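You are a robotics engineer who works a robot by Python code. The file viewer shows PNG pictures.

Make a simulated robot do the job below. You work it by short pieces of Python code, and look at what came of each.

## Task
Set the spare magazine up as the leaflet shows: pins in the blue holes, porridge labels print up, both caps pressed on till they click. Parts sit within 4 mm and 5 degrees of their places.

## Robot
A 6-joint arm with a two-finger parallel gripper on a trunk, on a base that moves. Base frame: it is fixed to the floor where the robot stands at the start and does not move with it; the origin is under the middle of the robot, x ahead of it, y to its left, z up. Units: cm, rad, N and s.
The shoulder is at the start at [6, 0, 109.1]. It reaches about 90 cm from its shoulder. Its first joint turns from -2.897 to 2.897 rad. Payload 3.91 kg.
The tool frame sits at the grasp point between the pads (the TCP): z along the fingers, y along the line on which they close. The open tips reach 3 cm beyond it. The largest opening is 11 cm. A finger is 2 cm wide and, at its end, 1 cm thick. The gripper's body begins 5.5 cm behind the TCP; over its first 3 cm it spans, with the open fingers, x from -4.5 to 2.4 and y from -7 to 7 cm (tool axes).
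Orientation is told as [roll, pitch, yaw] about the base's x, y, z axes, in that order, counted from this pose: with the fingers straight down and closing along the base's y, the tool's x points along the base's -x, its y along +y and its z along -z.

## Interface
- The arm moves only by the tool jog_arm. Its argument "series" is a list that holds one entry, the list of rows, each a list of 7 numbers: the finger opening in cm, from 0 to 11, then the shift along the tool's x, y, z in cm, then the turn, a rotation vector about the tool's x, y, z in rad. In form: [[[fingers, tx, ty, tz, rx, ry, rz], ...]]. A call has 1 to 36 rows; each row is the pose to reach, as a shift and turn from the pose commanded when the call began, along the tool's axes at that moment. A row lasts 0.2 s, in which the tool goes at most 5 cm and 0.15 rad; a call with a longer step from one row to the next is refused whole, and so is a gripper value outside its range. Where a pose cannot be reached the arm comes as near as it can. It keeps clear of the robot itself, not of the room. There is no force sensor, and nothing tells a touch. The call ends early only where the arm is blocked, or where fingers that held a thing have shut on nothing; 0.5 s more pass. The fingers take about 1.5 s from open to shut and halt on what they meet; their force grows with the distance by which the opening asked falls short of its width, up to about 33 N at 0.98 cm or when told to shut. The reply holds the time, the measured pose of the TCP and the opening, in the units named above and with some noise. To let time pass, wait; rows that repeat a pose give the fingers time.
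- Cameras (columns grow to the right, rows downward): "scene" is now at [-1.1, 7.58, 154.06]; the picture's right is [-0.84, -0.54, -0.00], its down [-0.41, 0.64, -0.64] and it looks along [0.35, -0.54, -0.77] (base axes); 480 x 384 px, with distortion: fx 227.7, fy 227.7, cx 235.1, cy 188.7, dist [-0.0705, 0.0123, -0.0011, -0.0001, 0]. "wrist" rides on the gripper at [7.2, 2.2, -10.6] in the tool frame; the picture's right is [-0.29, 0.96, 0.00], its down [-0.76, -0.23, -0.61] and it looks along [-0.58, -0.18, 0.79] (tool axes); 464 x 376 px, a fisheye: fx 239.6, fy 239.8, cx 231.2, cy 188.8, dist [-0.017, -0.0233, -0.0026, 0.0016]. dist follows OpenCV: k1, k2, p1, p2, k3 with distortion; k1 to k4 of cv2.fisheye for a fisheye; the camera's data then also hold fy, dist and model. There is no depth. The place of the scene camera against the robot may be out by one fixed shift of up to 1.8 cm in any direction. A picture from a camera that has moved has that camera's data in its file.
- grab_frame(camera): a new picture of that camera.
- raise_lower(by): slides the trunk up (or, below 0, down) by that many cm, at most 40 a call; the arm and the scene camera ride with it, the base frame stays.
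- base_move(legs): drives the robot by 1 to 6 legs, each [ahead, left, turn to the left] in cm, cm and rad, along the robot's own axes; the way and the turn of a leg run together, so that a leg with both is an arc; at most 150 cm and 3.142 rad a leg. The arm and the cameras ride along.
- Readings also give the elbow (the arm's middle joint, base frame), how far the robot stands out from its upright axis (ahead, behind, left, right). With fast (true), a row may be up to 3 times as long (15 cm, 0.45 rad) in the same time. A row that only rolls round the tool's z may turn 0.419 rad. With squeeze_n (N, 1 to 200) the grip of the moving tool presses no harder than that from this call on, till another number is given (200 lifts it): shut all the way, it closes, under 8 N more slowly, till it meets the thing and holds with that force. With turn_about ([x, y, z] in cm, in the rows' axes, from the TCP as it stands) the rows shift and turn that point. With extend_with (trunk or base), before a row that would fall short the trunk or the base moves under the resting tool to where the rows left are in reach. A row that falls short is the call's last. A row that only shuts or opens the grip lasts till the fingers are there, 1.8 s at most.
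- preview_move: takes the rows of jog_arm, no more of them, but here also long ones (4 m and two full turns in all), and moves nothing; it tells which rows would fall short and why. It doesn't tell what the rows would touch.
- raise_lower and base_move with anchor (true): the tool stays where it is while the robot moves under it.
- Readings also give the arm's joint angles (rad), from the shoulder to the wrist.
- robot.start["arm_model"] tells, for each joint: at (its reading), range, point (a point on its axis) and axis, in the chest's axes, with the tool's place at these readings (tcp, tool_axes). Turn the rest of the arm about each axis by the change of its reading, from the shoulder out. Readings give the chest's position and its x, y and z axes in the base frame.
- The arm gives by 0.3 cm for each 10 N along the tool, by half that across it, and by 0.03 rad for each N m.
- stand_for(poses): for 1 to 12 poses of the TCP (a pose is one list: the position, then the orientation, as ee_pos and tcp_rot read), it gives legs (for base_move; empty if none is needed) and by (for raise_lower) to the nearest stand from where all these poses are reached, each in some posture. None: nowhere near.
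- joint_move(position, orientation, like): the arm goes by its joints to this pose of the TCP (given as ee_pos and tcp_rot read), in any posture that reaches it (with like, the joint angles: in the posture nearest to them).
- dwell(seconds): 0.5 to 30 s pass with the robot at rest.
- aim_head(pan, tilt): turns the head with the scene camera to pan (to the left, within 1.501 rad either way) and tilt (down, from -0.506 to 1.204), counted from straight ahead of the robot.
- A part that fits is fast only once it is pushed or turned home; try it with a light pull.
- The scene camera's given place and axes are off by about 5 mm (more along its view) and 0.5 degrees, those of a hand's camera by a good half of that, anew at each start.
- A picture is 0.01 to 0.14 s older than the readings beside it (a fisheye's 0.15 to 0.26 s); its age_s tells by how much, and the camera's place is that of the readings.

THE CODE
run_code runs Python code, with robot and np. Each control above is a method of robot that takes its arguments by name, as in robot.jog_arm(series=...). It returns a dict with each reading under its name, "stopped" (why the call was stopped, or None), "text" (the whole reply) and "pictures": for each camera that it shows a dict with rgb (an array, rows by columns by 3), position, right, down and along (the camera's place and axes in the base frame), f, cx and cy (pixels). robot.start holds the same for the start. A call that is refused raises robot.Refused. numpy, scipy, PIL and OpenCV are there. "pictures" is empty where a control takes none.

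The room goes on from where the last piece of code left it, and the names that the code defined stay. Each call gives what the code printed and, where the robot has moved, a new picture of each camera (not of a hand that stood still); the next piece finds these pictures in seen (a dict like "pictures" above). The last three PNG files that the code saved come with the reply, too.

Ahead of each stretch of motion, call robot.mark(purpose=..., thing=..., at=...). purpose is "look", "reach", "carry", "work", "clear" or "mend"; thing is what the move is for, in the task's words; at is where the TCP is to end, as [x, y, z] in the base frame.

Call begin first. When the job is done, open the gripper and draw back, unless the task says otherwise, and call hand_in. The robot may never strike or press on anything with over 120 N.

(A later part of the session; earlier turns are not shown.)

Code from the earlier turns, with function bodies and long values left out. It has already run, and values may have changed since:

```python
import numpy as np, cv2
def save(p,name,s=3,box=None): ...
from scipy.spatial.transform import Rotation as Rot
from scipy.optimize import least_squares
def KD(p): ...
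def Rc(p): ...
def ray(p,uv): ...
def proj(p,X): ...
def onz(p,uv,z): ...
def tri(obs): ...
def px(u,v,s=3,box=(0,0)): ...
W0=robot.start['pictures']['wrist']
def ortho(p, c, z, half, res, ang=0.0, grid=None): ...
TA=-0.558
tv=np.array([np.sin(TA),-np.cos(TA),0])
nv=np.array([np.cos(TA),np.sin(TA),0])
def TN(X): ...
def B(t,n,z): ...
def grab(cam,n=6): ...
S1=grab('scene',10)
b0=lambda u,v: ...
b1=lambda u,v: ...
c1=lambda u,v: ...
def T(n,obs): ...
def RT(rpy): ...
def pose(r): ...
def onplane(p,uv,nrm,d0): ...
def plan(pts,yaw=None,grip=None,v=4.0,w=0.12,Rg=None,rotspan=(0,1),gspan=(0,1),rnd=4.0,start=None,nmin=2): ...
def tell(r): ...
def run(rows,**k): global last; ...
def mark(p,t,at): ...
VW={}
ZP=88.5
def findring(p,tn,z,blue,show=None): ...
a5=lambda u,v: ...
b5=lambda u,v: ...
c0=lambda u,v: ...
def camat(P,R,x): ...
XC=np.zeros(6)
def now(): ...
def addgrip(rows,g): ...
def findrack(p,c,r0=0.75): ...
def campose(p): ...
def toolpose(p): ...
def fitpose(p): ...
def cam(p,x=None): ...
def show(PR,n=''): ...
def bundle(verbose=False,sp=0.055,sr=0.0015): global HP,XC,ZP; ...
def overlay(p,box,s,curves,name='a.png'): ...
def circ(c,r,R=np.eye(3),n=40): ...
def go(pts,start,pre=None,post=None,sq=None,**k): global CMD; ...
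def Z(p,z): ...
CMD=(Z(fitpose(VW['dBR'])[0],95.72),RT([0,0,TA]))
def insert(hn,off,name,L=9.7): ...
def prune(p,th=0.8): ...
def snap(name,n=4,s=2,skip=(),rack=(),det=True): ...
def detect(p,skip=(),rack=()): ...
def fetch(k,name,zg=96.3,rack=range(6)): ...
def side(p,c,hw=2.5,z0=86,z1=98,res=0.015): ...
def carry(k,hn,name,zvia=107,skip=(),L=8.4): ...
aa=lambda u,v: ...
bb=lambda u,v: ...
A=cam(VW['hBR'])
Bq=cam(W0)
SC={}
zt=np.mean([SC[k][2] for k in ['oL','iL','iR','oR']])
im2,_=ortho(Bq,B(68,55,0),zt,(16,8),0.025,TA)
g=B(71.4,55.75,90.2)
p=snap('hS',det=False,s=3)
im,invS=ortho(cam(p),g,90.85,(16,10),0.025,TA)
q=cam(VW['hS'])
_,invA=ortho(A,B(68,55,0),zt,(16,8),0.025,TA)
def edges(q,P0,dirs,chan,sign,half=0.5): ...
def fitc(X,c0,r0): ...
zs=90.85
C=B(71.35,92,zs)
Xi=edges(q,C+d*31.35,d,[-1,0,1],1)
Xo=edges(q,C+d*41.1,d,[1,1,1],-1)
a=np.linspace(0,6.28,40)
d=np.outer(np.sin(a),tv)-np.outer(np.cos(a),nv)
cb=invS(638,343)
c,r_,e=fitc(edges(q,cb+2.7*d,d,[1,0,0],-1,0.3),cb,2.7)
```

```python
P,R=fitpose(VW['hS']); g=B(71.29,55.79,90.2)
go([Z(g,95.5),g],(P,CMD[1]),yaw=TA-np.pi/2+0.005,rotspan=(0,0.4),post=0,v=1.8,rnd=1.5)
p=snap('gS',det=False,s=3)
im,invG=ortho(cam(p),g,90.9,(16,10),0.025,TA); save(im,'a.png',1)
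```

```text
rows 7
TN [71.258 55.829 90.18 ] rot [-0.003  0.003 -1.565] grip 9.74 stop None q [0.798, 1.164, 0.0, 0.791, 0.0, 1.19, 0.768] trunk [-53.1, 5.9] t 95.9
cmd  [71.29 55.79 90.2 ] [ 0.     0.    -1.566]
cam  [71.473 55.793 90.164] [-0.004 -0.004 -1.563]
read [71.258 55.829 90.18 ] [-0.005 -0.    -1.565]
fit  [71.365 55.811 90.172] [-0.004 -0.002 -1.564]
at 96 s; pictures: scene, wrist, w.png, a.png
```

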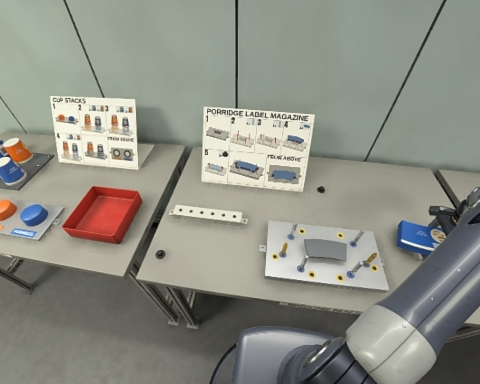

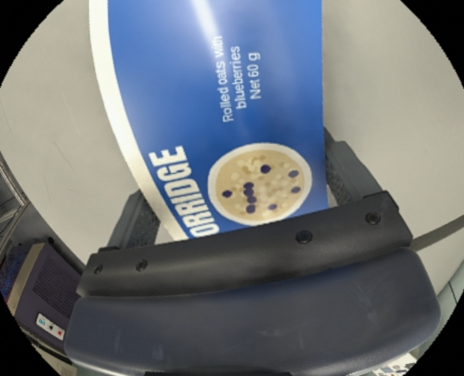

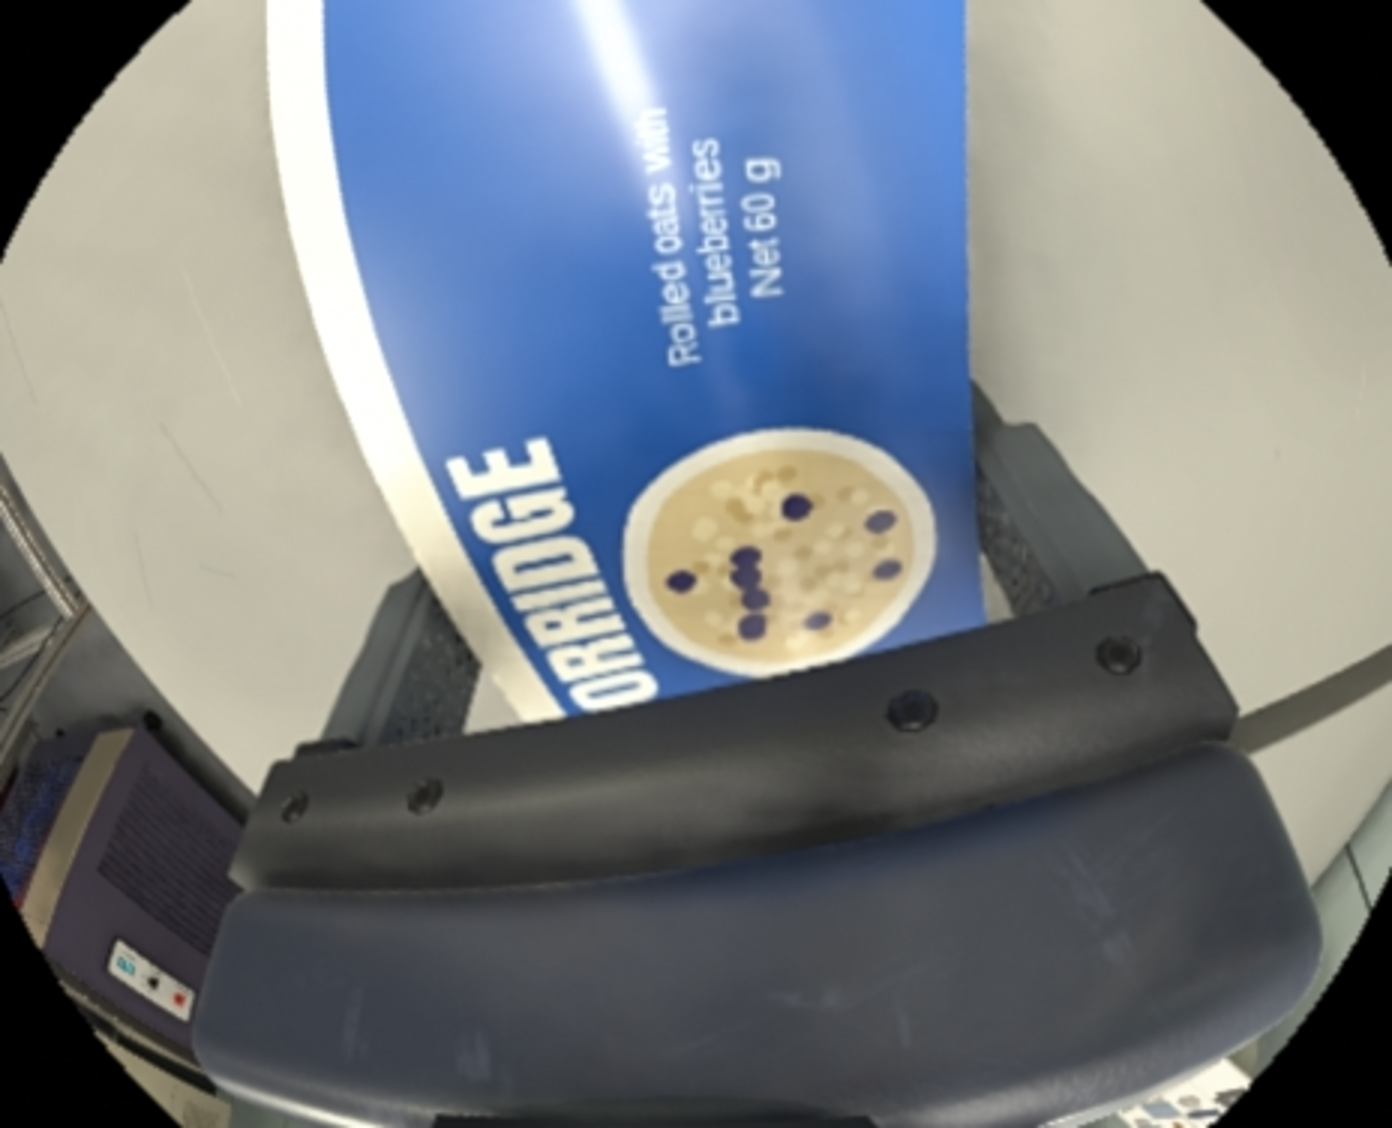

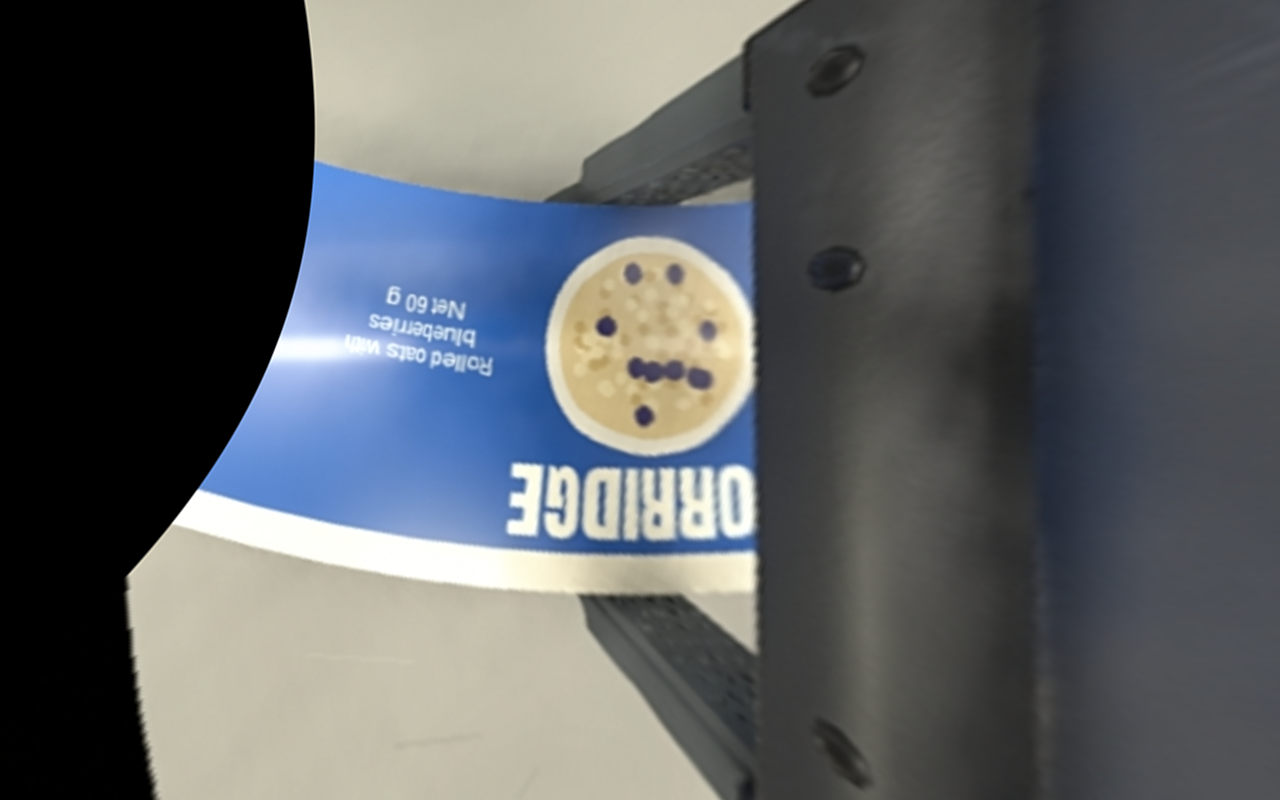

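```python
Hh={k:TN(HP[k])[:2] for k in ['L','FL','FR','R','BR','BL']}
ang=np.mean([np.arctan2(*(Hh[b]-Hh[a])[::-1]) for a,b in [('L','R'),('FL','FR'),('BL','BR')]])
hf=np.linalg.norm(Hh['FR']-Hh['FL'])/2; hb=np.linalg.norm(Hh['BR']-Hh['BL'])/2; mf=(Hh['FR']+Hh['FL'])/2; mb=(Hh['BR']+Hh['BL'])/2; me=(Hh['L']+Hh['R'])/2
Cc=mf-(mb-mf)*hf/(hb-hf); r1=np.linalg.norm(Hh['FR']-Cc); r2=np.linalg.norm(Hh['BR']-Cc)
print('ang',ang,'mids',mf,me,mb,'C',Cc,'r',r1,r2,r2-r1,np.linalg.norm(Hh['R']-Cc),np.linalg.norm(Hh['L']-Cc))
def blob(q,c,rad=0.4):
    for it in range(3):
        im,inv=ortho(q,c,c[2],0.6,0.02,TA); f=im[...,1].astype(float); yy,xx=np.mgrid[:f.shape[0],:f.shape[1]]
        m=np.hypot(xx-30,yy-30)*0.02<rad; w=np.clip((f[m].min()+np.percentile(f[m],90))/2-f,0,None)*m
        c=inv((w*xx).sum()/w.sum(),(w*yy).sum()/w.sum())
    return c
BER=[(630,413),(592,324),(694,328),(619,271),(661,271)]
def measure(q,zs,dt,arange,ends=False):
    C=B(71.3+dt,90.55,zs); a=np.linspace(*arange,60); d=np.outer(np.sin(a),tv)-np.outer(np.cos(a),nv)
    Xi=edges(q,C+d*29.9,d,[-1,0,1],1); Xo=edges(q,C+d*39.65,d,[1,1,1],-1)
    f=least_squares(lambda x:np.r_[np.linalg.norm(Xi[:,:2]-x[:2],axis=1)-34.76+x[2]/2,np.linalg.norm(Xo[:,:2]-x[:2],axis=1)-34.76-x[2]/2],[C[0],C[1],9.7],loss='soft_l1',f_scale=0.02)
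    C=np.r_[f.x[:2],zs]
    be=np.array([blob(q,Z(invS(*b)+B(dt,0,0),zs)) for b in BER])
    a=np.linspace(0,6.28,60); d=np.outer(np.sin(a),tv)-np.outer(np.cos(a),nv); cb=be.mean(0)+B(-0.03,-0.55,0)
    c,r_,e=fitc(edges(q,cb+2.7*d,d,[1,0,0],-1,0.3),cb,2.7)
    print('C',TN(C),'w %.3f res %.3f'%(f.x[2],np.median(abs(f.fun))),'berries',TN(be.mean(0)),'bowl',TN(c),r_)
    a0=np.arctan2(TN(be.mean(0)-C)[0],-TN(be.mean(0)-C)[1])
    if ends:
        for s in (-1,1):
            a=a0+s*0.359; d=np.sin(a)*tv-np.cos(a)*nv; e=s*(np.cos(a)*tv+np.sin(a)*nv); rr=np.linspace(30.5,38,20)
            X=edges(q,C+rr[:,None]*d,np.tile(e,(20,1)),[0,0,1],-1,0.6); Y=TN(X-C); an=(np.arctan2(Y[:,0],-Y[:,1])-a0)*34.76
            print('  end',s,np.median(an),an[[1,5,10,15,19]])
    return C,be
for n in ['hBR','iBR']: measure(cam(VW[n]),90.9,0.2,(-.3,.15),True)
measure(Bq,90.9,0.1,(-.3,.25),True)
measure(cam(VW['hS']),90.9,0,(-.26,.26))
Cg,beg=measure(cam(VW['gS']),90.9,0.3,(-.26,-0.1))
P,R=fitpose(VW['gS']); print(R.T@(Cg-P),R.T@(beg.mean(0)-P))
S2=grab('scene',8)
save(np.hstack([S1['rgb'][205:270,370:440],S2['rgb'][205:270,370:440]]),'a.png',10)
```

```text
ang 0.005454981214408968 mids [32.483 41.072] [32.47  45.119] [32.433 51.822] C [32.613 12.806] r 29.227282858133435 40.33619451165291 11.108911653519478 34.79773711732327 34.76972052662654
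C [71.208 90.528 90.9  ] w 9.708 res 0.014 berries [71.547 57.694 90.9  ] bowl [71.49  57.157 90.9  ] 2.7359976596394824
  end -1 -12.64234019973552 [-12.705 -12.621 -12.642 -12.64  -12.646]
  end 1 12.091873347094655 [12.06  12.052 12.121 12.108 12.422]
C [71.02  90.443 90.9  ] w 9.582 res 0.012 berries [71.242 57.582 90.9  ] bowl [71.193 57.046 90.9  ] 2.7064231658054267
  end -1 -12.478892307275995 [-12.524 -12.485 -12.477 -12.458 -12.447]
  end 1 12.04060274587825 [12.832 11.983 12.023 12.03  12.358]
C [71.174 90.454 90.9  ] w 9.766 res 0.024 berries [71.42  57.674 90.9  ] bowl [71.391 57.109 90.9  ] 2.7485514109071074
  end -1 -12.614049838322714 [-12.39  -12.613 -12.608 -12.66  -12.569]
  end 1 12.295049116915619 [12.527 12.291 12.272 12.27  12.319]
C [71.082 90.548 90.9  ] w 9.750 res 0.009 berries [71.355 57.698 90.9  ] bowl [71.299 57.127 90.9  ] 2.7063952174891863
C [71.38  90.536 90.9  ] w 9.712 res 0.004 berries [71.61  57.698 90.9  ] bowl [71.544 57.116 90.9  ] 2.6921315695034216
[-0.25  34.722 -0.868] [-0.256  1.883 -0.736]
at 96 s; pictures: a.png
```

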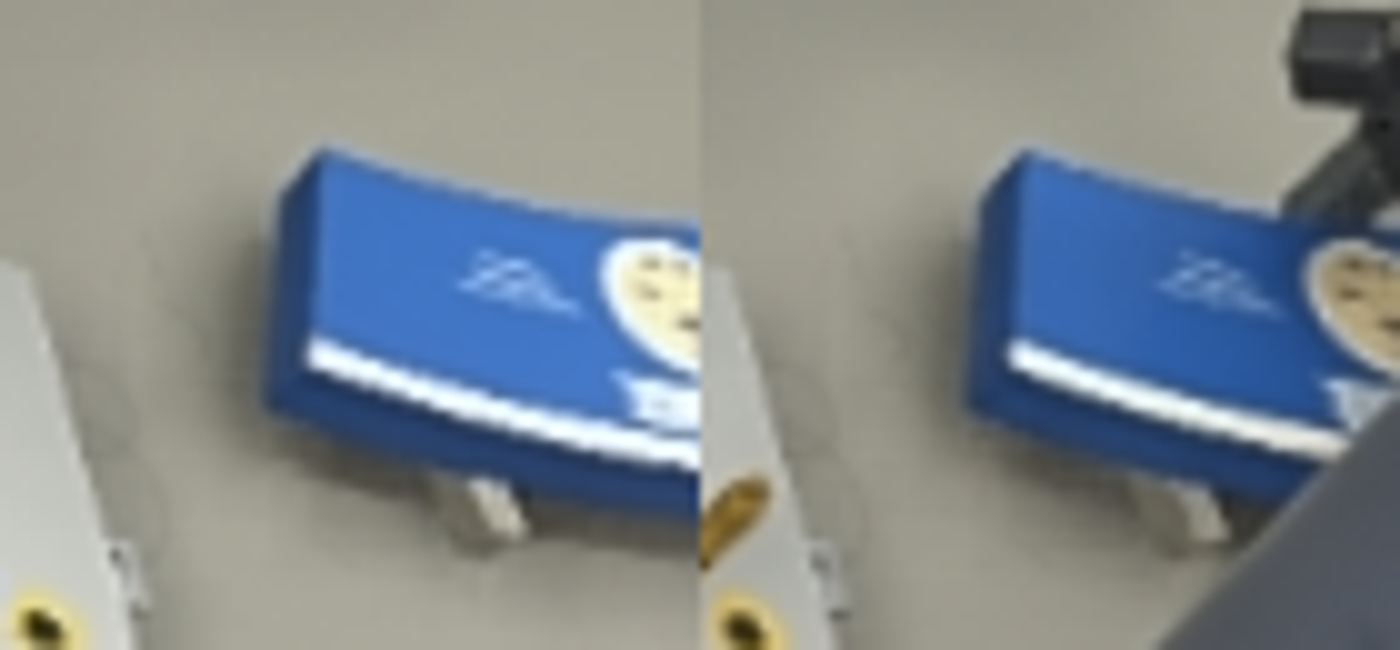

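```python
tgt=B(32.65,47.54,93.85); YP=TA+np.pi/2+0.006
st=((fitpose(VW['gS'])[0]+CMD[0])/2,CMD[1])
# plan half the turn, then double it, so that it goes anticlockwise
rows=plan([Z(st[0],104),Z(tgt,104),Z(tgt,99.8)],yaw=(TA-np.pi/2+0.005+YP)/2,rotspan=(0.04,0.93),rnd=[8,3.5],v=3.5,w=0.07,start=st)
rows=[r_[:4]+[2*x for x in r_[4:]] for r_ in rows]; print(len(rows),rows[-1])
print(robot.preview_move(series=[rows])['text'])
mark('carry','porridge label stack into the magazine',tgt)
run(rows); CMD=(Z(tgt,99.8),RT([0,0,YP]))
p=snap('hM',det=False,s=3)
S3=grab('scene',8); save(S3,'a.png',9,(255,180,395,295))
```

```text
34 [0.0, 38.71848264310112, -8.066870219698822, -9.614110875032464, -0.0, -0.0, -3.142592653589793]
every row is in reach
TN [32.656 47.625 99.77 ] rot [0.004 0.002 1.572] grip 9.71 stop None q [0.166, 0.4, 0.0, 1.848, -0.002, 0.895, -1.737] trunk [-53.1, 5.9] t 103.8
cam  [32.617 47.59  99.82 ] [-0.001  0.001  1.574]
read [32.656 47.625 99.77 ] [-0.005  0.002  1.572]
fit  [32.637 47.607 99.795] [-0.003  0.001  1.573]
at 104 s; pictures: scene, wrist, w.png, a.png
```

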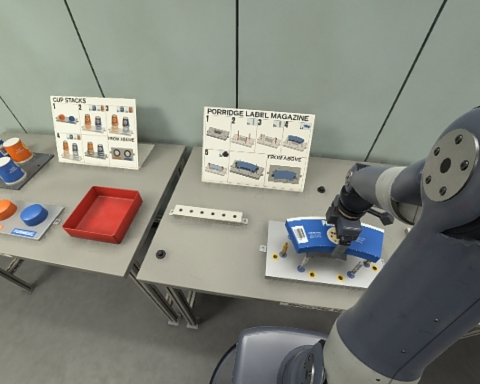

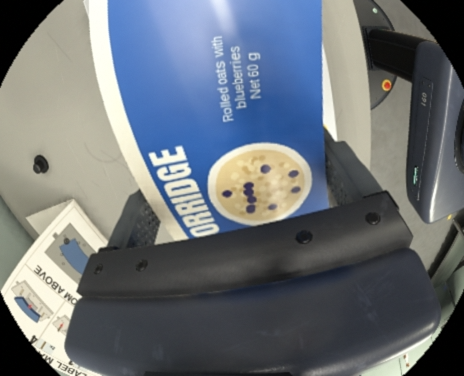

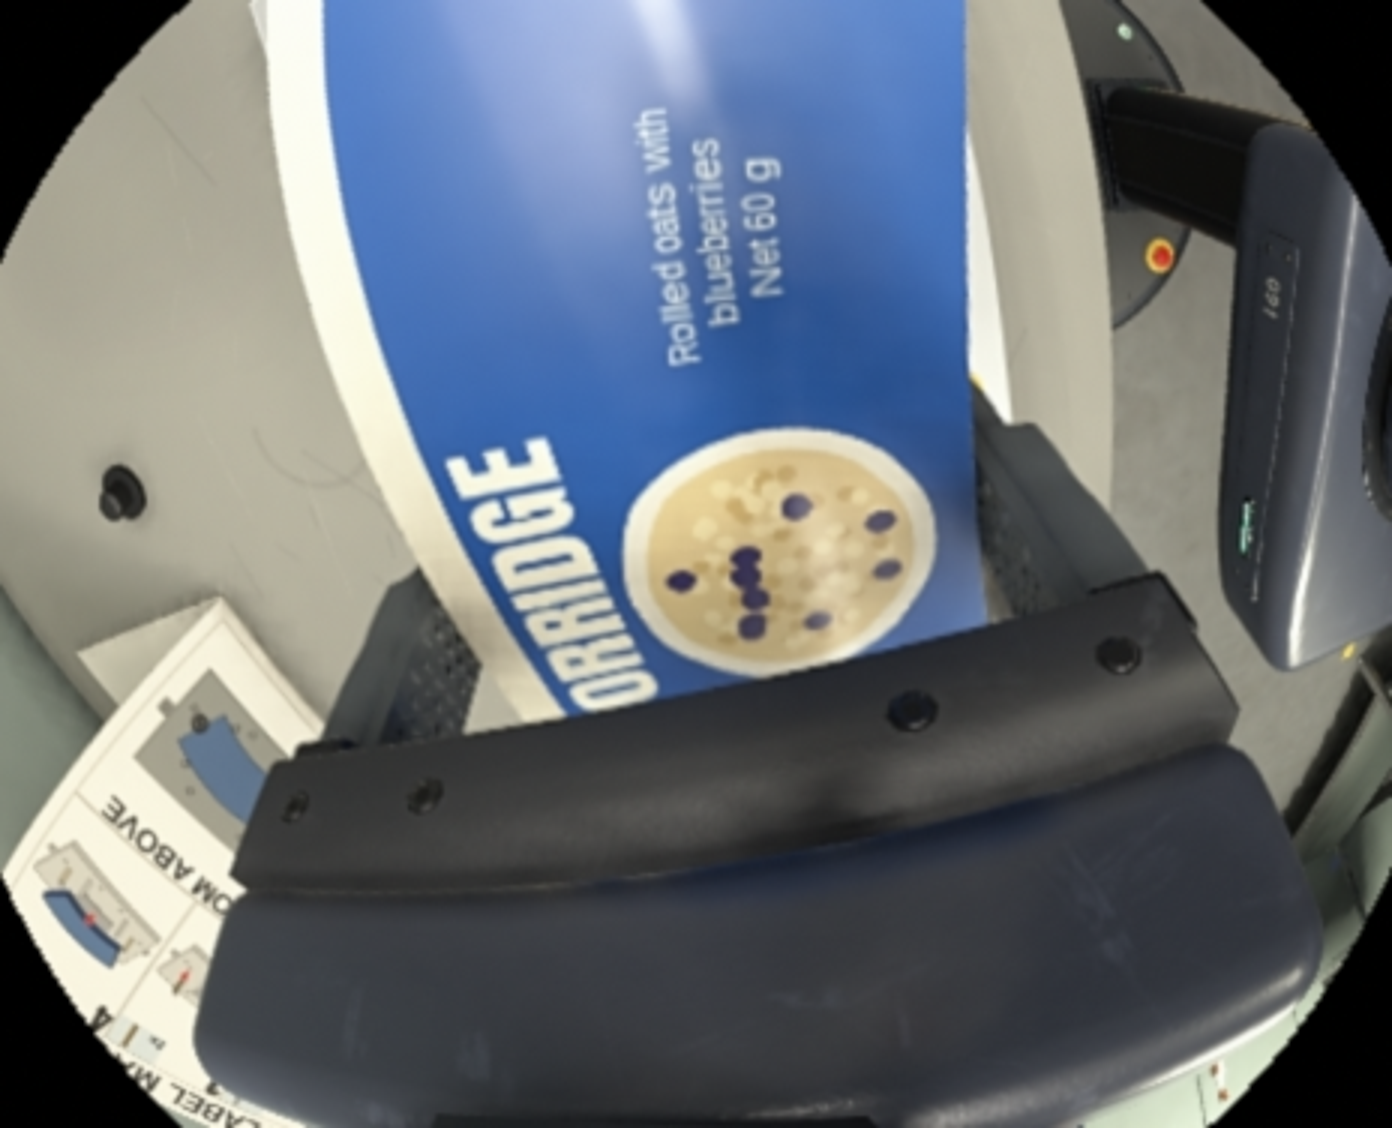

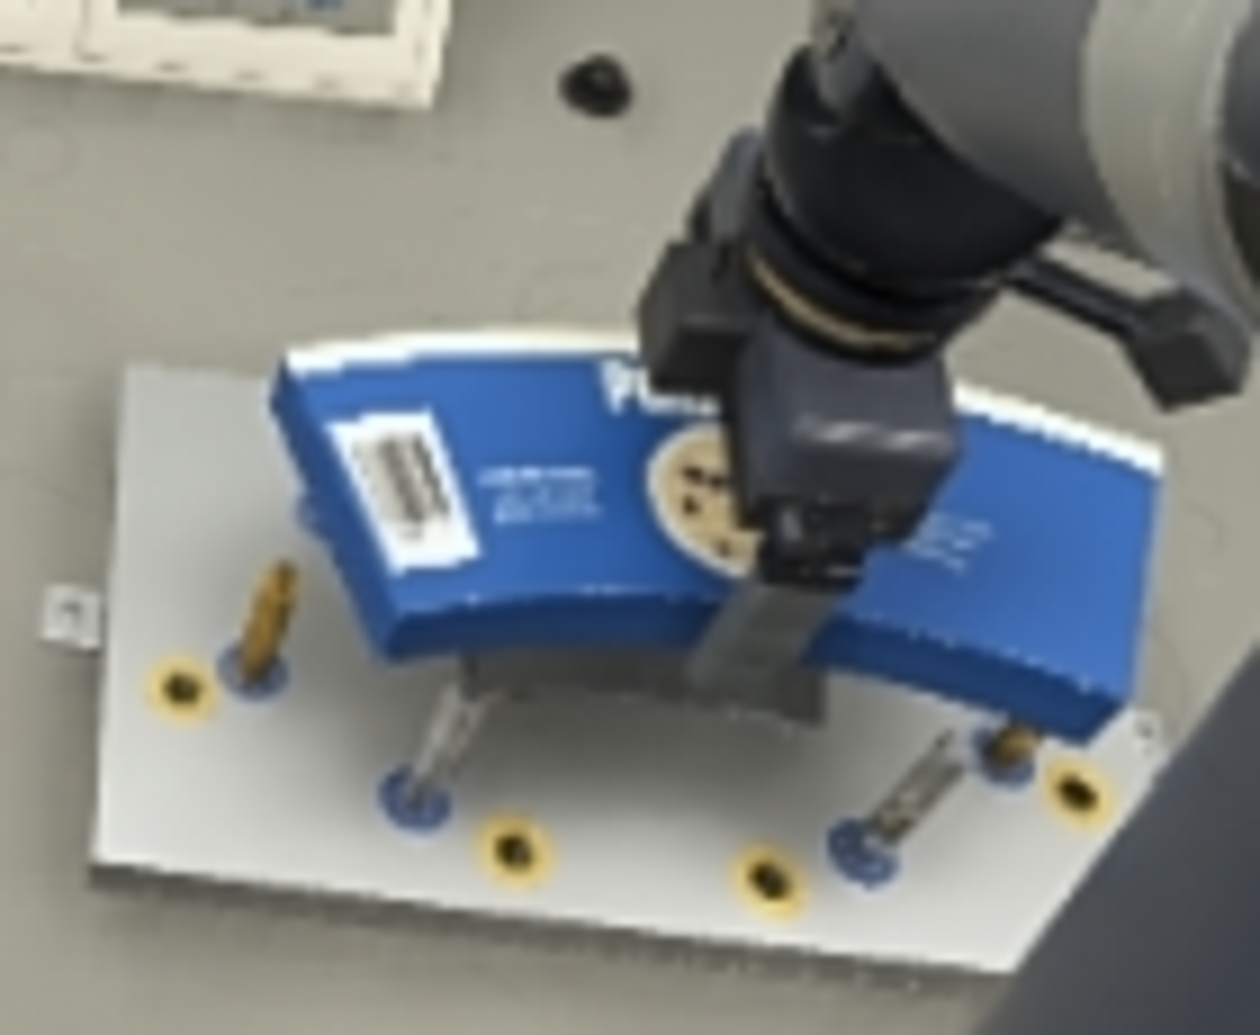

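```python
q=cam(VW['hM'])
def line(q,a,b,nrm,chan,sign,half=0.6,n=12):
    P0=np.linspace(a,b,n); return TN(edges(q,P0,np.tile(nrm,(n,1)),chan,sign,half))
for n in ['hFR','dFR','hR','hM']:
    X=line(cam(VW[n]),B(37,37.6,ZP),B(43,37.6,ZP),nv,[1,1,1],1); print(n,'front',X[:,1].mean(),X[[0,-1],1])
print(TN(onz(A,px(561,540),ZP)),TN(onz(q,px(250,5),ZP)))
# scene camera fit on rings
def scam(p,x):
    s=dict(p); M=Rot.from_rotvec(x[3:]).as_matrix()@Rc(p); s['position']=p['position']+x[:3]; s['right'],s['down'],s['along']=M.T; return s
def darkc(p,uv,r=2.6):
    uv=np.array(uv,float)
    for it in range(4):
        g=np.arange(-4,4.01,0.1); U,V=np.meshgrid(g,g); f=cv2.remap(p['rgb'][...,1].astype(np.float32),(U+uv[0]).astype(np.float32),(V+uv[1]).astype(np.float32),cv2.INTER_CUBIC)
        m=np.hypot(U,V)<r+0.5; w=np.clip(0.35*f[m].min()+0.65*f[m].max()-f,0,None)*m; uv=uv+[(w*U).sum()/w.sum(),(w*V).sum()/w.sum()]
    return uv
ks=['yL','yFL','yFR','yR','k0','k1','k2','k3','k4','k5']
ob=np.array([darkc(S3,proj(S3,HP[k])) for k in ks])
f=least_squares(lambda x:np.r_[(proj(scam(S3,x),[HP[k] for k in ks])-ob).ravel()/0.15,x[:3]/0.8,x[3:]/0.01],np.zeros(6)); XS=f.x; print(XS,f.fun[:20]*0.15)
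def outline(P,R,z,mid=(-0.19,-0.04)):
    a=np.linspace(-0.359,0.359,40); rr=np.linspace(29.905,39.615,14)
    pol=[(r_,x) for r_ in (29.905,39.615) for x in a]+[(r_,x) for r_ in rr for x in (-0.359,0.359)]
    return P+np.array([[mid[0]+r_*np.sin(x),mid[1]+34.76-r_*np.cos(x),z] for r_,x in pol])@R.T
P,R=fitpose(VW['hM'])
overlay(scam(S3,XS),(270,205,392,285),12,[(outline(P,R,-0.73),(255,0,0)),(outline(P,R,2.45),(0,255,0))])
save(ortho(q,B(40,48,0),ZP,(16,14),0.03,TA)[0],'b.png',1)
```

```text
hFR front 37.657702830299705 [37.645 37.659]
dFR front 37.66419817628198 [37.654 37.664]
hR front 37.672570905510085 [37.658 37.688]
hM front 37.525962258221405 [37.651 37.6  ]
[50.355 57.732 88.507] [50.147 57.503 88.507]
[-0.124 -0.156 -0.295  0.001 -0.006  0.   ] [ 0.01  -0.038  0.071  0.032 -0.105  0.106  0.013 -0.099  0.005 -0.052 -0.032 -0.     0.002  0.057 -0.005 -0.021  0.017  0.016  0.029 -0.004]
at 104 s; pictures: a.png, b.png
```

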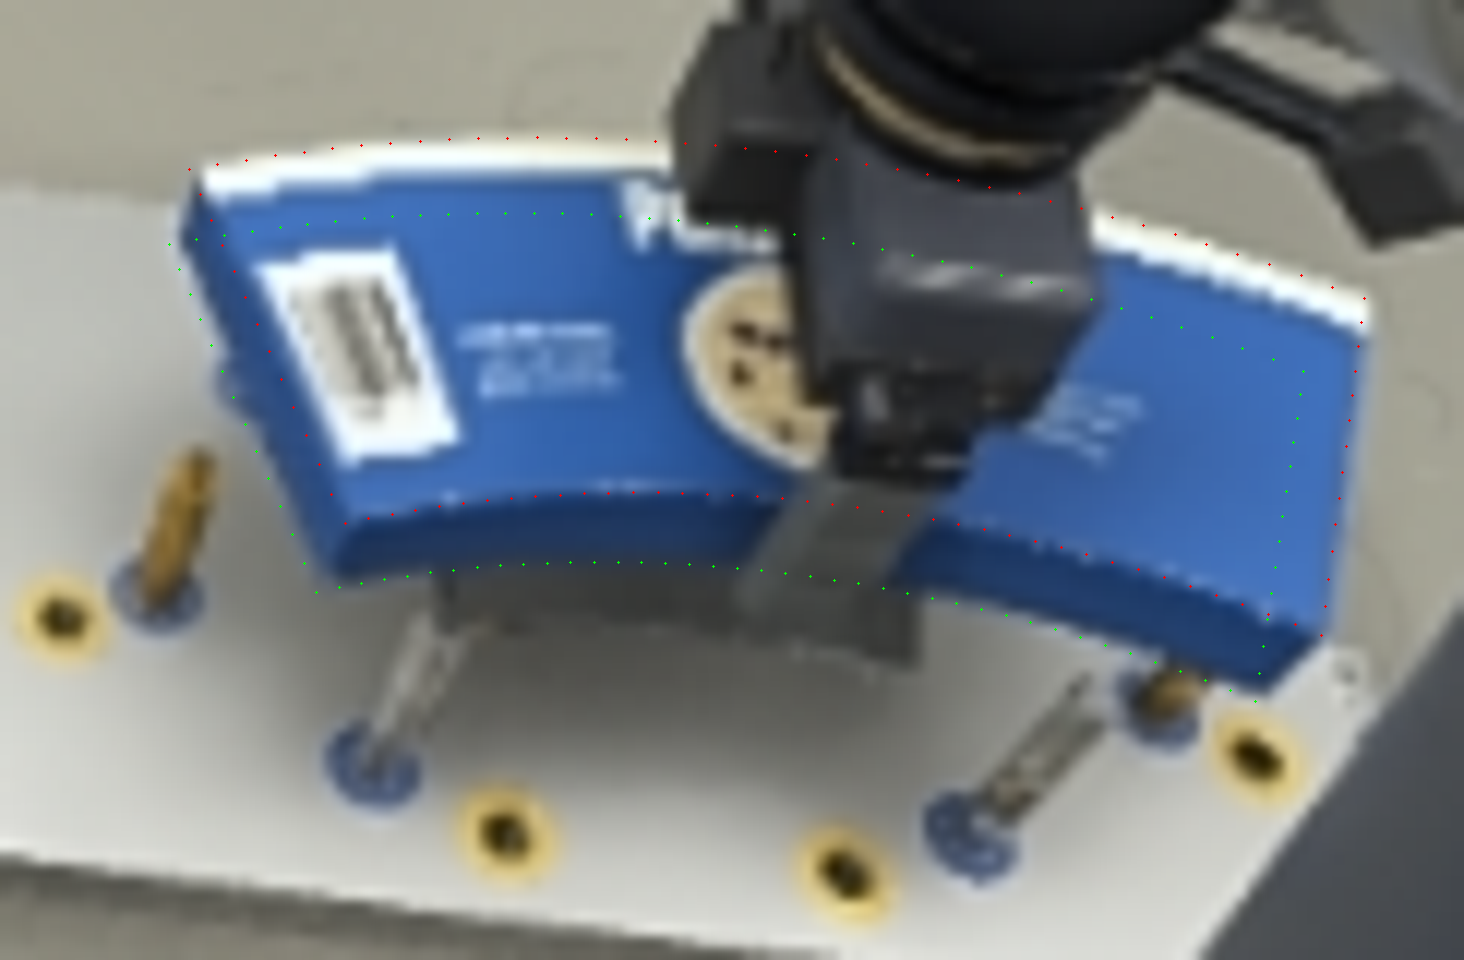

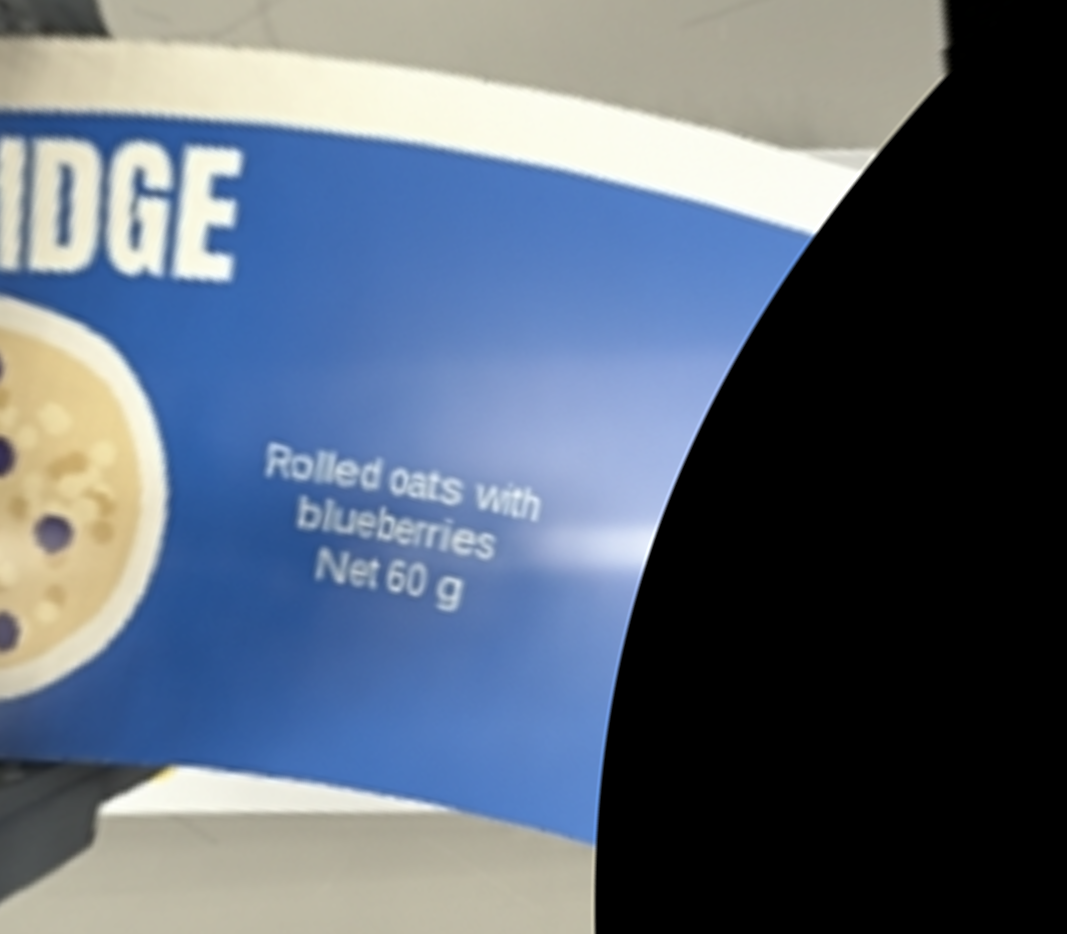

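```python
def fitstack(S,P,R,verbose=True,ks=ks):
    ob=np.array([darkc(S,proj(scam(S,XS),HP[k])) for k in ks])
    xs=least_squares(lambda x:np.r_[(proj(scam(S,x),[HP[k] for k in ks])-ob).ravel()/0.1,x[:3]/0.8,x[3:]/0.01],np.zeros(6)).x
    s=scam(S,xs); pt=lambda r_,x,z: P+R@[-0.19+r_*np.sin(x),-0.04+34.76-r_*np.cos(x),z]
    out={}
    for nm,x,z,rr in [('left end (bottom edge)',-0.359,2.45,np.r_[np.linspace(30.5,33.5,8),np.linspace(37,39,5)]),('right end (top edge)',0.359,-0.73,np.linspace(30.8,37.8,14))]:
        P0=np.array([pt(r_,x,z) for r_ in rr]); e=np.sign(x)*R@[np.cos(x),np.sin(x),0]
        for ch,sg in [([1,0,0],1),([-1,0,1],-1)]:
            X=edges(s,P0,np.tile(e,(len(rr),1)),ch,sg,0.9); print(nm,ch,np.median((X-P0)@e).round(3),((X-P0)@e).round(2))
    for nm,aa_ in [('inner L',np.linspace(-0.34,-0.29,5)),('inner R',np.linspace(0.2,0.27,7))]:
        P0=np.array([pt(29.905,x,2.45) for x in aa_]); e=np.array([R@[-np.sin(x),np.cos(x),0] for x in aa_])
        X=edges(s,P0,e,[1,0,0],1,0.9); print(nm,((X-P0)*e).sum(1).round(2))
    return s
s=fitstack(S3,P,R)
for n in ['hFR','dFR','hR','hM']:
    X=line(cam(VW[n]),B(29,37.6,ZP),B(35,37.6,ZP),nv,[1,1,1],1,0.4); print(n,'front',X[:,1].mean(),X[[0,-1],1])
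for n in ['hBR','iBR','dBR','hM']:
    X=line(cam(VW[n]),B(48.6,57.6,ZP),B(49.6,57.6,ZP),nv,[1,1,1],-1,0.4); print(n,'back',X[:,1].mean(),X[[0,-1],1])
for n in ['iBR','dBR','dFR','dFL','dBL','dR','dL']: print(n,TN(VW[n]['d'][:3]))
```

```text
left end (bottom edge) [1, 0, 0] -0.286 [-0.33 -0.27 -0.23 -0.29 -0.27 -0.26 -0.25 -0.19 -0.29 -0.33 -0.3  -0.3  -0.35]
left end (bottom edge) [-1, 0, 1] -0.262 [-0.17 -0.24 -0.24 -0.26 -0.26 -0.26 -0.26 -0.25 -0.34 -0.31 -0.34 -0.34 -0.37]
right end (top edge) [1, 0, 0] 0.098 [0.13 0.1  0.09 0.14 0.14 0.11 0.1  0.1  0.1  0.14 0.12 0.1  0.09 0.08]
right end (top edge) [-1, 0, 1] 0.137 [0.15 0.13 0.13 0.14 0.14 0.15 0.14 0.12 0.12 0.14 0.14 0.13 0.12 0.15]
inner L [-0.05 -0.   -0.09 -0.07 -0.04]
inner R [-0.09 -0.16 -0.2  -0.09 -0.19 -0.13 -0.2 ]
hFR front 37.60315413220044 [37.573 37.622]
dFR front 37.60842274147763 [37.586 37.63 ]
hR front 37.6261634549177 [37.626 37.653]
hM front 37.64088481078146 [37.63  37.646]
hBR back 57.58749648748636 [57.502 57.672]
iBR back 57.53506563873419 [57.276 57.555]
dBR back 57.6521324224555 [57.371 57.582]
hM back 57.52350569497387 [57.526 57.521]
iBR [-0.061 -0.001 -0.006]
dBR [-0.053 -0.026 -0.052]
dFR [ 0.063 -0.028 -0.059]
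dFL [0.059 0.048 0.037]
dBL [ 0.032 -0.037 -0.136]
dR [-0.03  -0.018  0.041]
dL [-0.077  0.075  0.001]
at 104 s; pictures: none, as the robot has not moved
```

```python
c=CMD[0]+B(-0.14,-0.04,0)
go([Z(c,99.3),Z(c,96.6)],CMD,rnd=0.3,v=0.5)
p=snap('iM',det=False,s=2)
S4=grab('scene',8); save(S4,'a.png',9,(255,180,395,295))
def berries(p):
    q=camat(*fitpose(VW['gS']),XC); q['rgb']=p['rgb']; return TN(np.array([blob(q,b) for b in beg]).mean(0)-beg.mean(0))
print(berries(VW['hM']),berries(p))
s=fitstack(S4,*CMD)
```

```text
rows 9
TN [32.537 47.609 96.72 ] rot [0.004 0.002 1.572] grip 9.71 stop None q [0.164, 0.468, 0.0, 1.876, -0.003, 0.798, -1.733] trunk [-53.1, 5.9] t 105.8
cmd  [32.51 47.5  96.6 ] [0.    0.    1.577]
cam  [32.518 47.581 96.605] [-0.002  0.003  1.576]
read [32.537 47.609 96.72 ] [-0.005  0.002  1.572]
fit  [32.527 47.595 96.663] [-0.003  0.002  1.574]
[-0.004 -0.024  0.   ] [-0.004 -0.022  0.   ]
left end (bottom edge) [1, 0, 0] -0.397 [-0.43 -0.34 -0.42 -0.35 -0.38 -0.32 -0.42 -0.32 -0.41 -0.34 -0.43 -0.4  -0.43]
left end (bottom edge) [-1, 0, 1] -0.37 [-0.32 -0.33 -0.37 -0.39 -0.36 -0.35 -0.3   0.04 -0.42 -0.43 -0.44 -0.49 -0.45]
right end (top edge) [1, 0, 0] -0.035 [-0.07 -0.03  0.06  0.17  0.25 -0.07 -0.04 -0.03 -0.06 -0.08 -0.11 -0.03 -0.02 -0.07]
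right end (top edge) [-1, 0, 1] -0.054 [-0.06 -0.06 -0.07 -0.06 -0.08 -0.1  -0.02 -0.01 -0.04 -0.05 -0.06 -0.04 -0.02 -0.04]
inner L [-0.1  -0.09 -0.14 -0.19 -0.16]
inner R [-0.19 -0.25 -0.22 -0.23 -0.32 -0.52 -0.73]
at 106 s; pictures: scene, wrist, w.png, a.png
```

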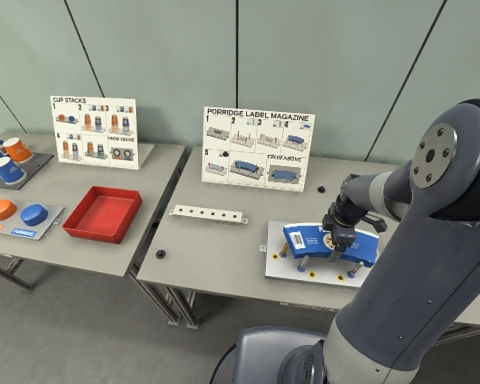

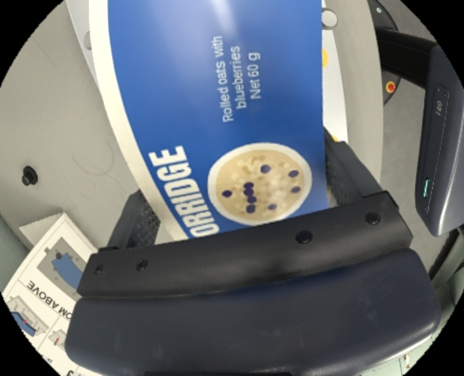

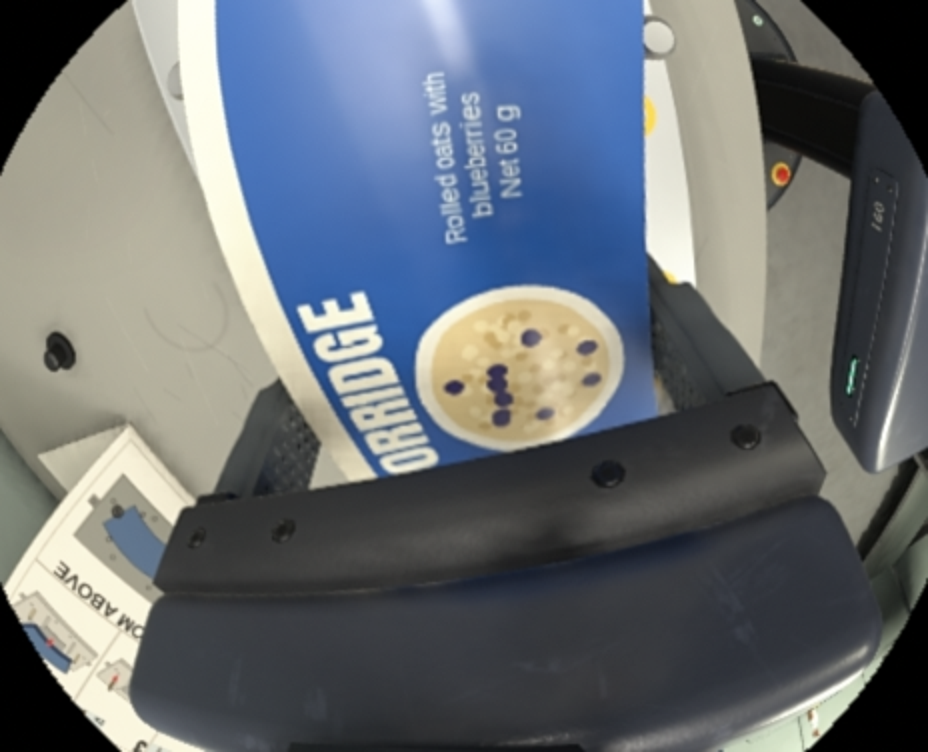

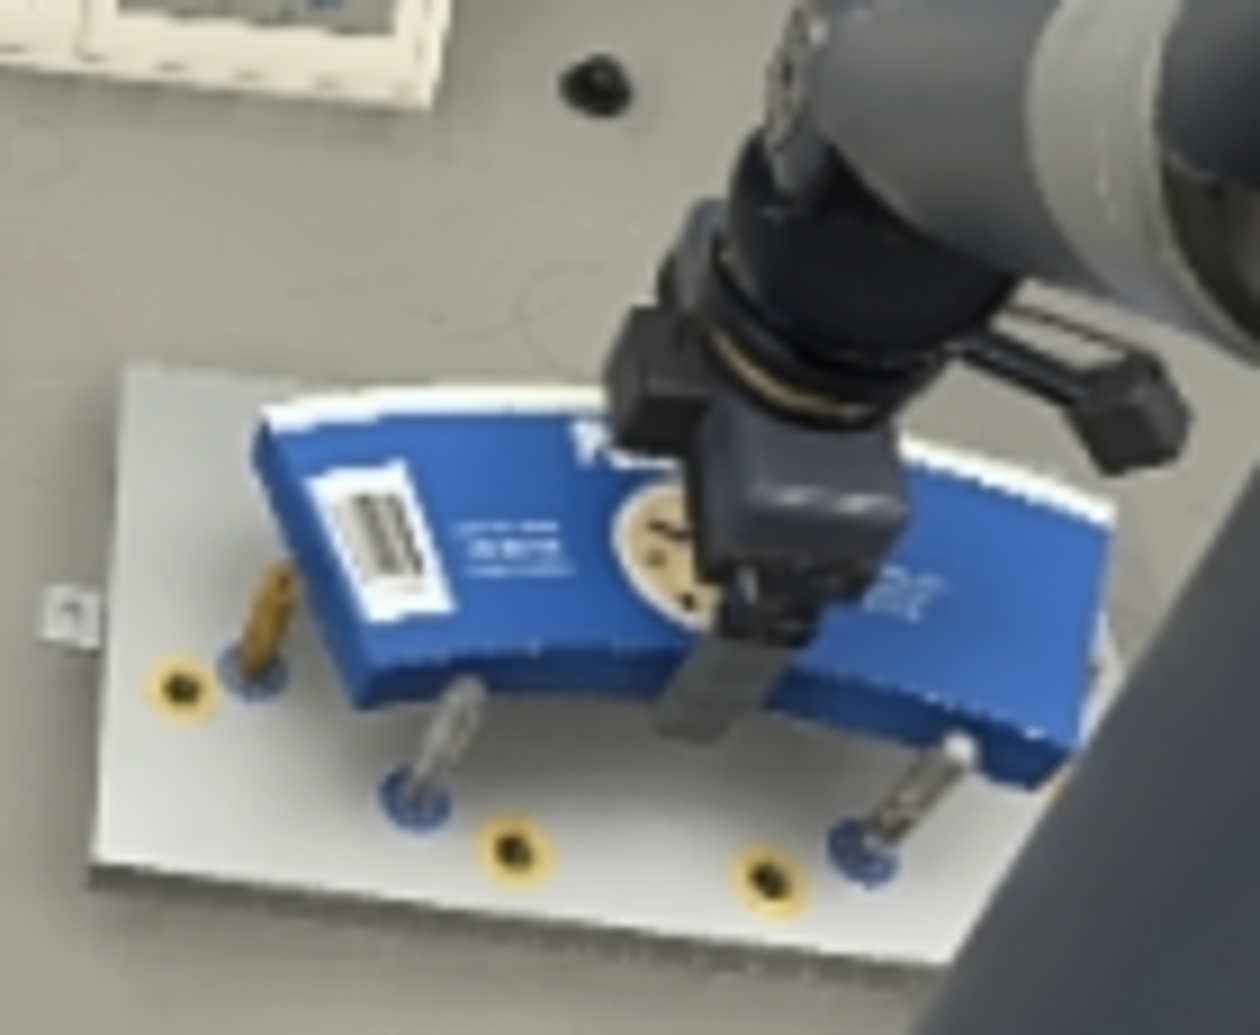

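```python
go([Z(CMD[0],93.6)],CMD,v=0.7)
p=snap('dM',det=False,s=2); print(berries(p))
S5=grab('scene',8); save(S5,'a.png',9,(255,180,395,295))
save(np.hstack([VW['hM']['rgb'][148:182,24:58],VW['g2']['rgb'][258:292,46:80],VW['g0']['rgb'][258:292,31:65],S1['rgb'][173:207,304:338]]),'b.png',10)
```

```text
rows 6
TN [32.463 47.576 93.85 ] rot [0.002 0.004 1.572] grip 9.71 stop None q [0.162, 0.538, 0.0, 1.897, -0.003, 0.705, -1.73] trunk [-53.1, 5.9] t 107.4
cmd  [32.51 47.5  93.6 ] [0.    0.    1.577]
cam  [32.429 47.615 93.864] [0.001 0.002 1.573]
read [32.463 47.576 93.85 ] [-0.005 -0.002  1.572]
fit  [32.446 47.595 93.857] [-0.002  0.     1.573]
[-0.003 -0.023  0.   ]
at 107 s; pictures: scene, wrist, w.png, a.png, b.png
```

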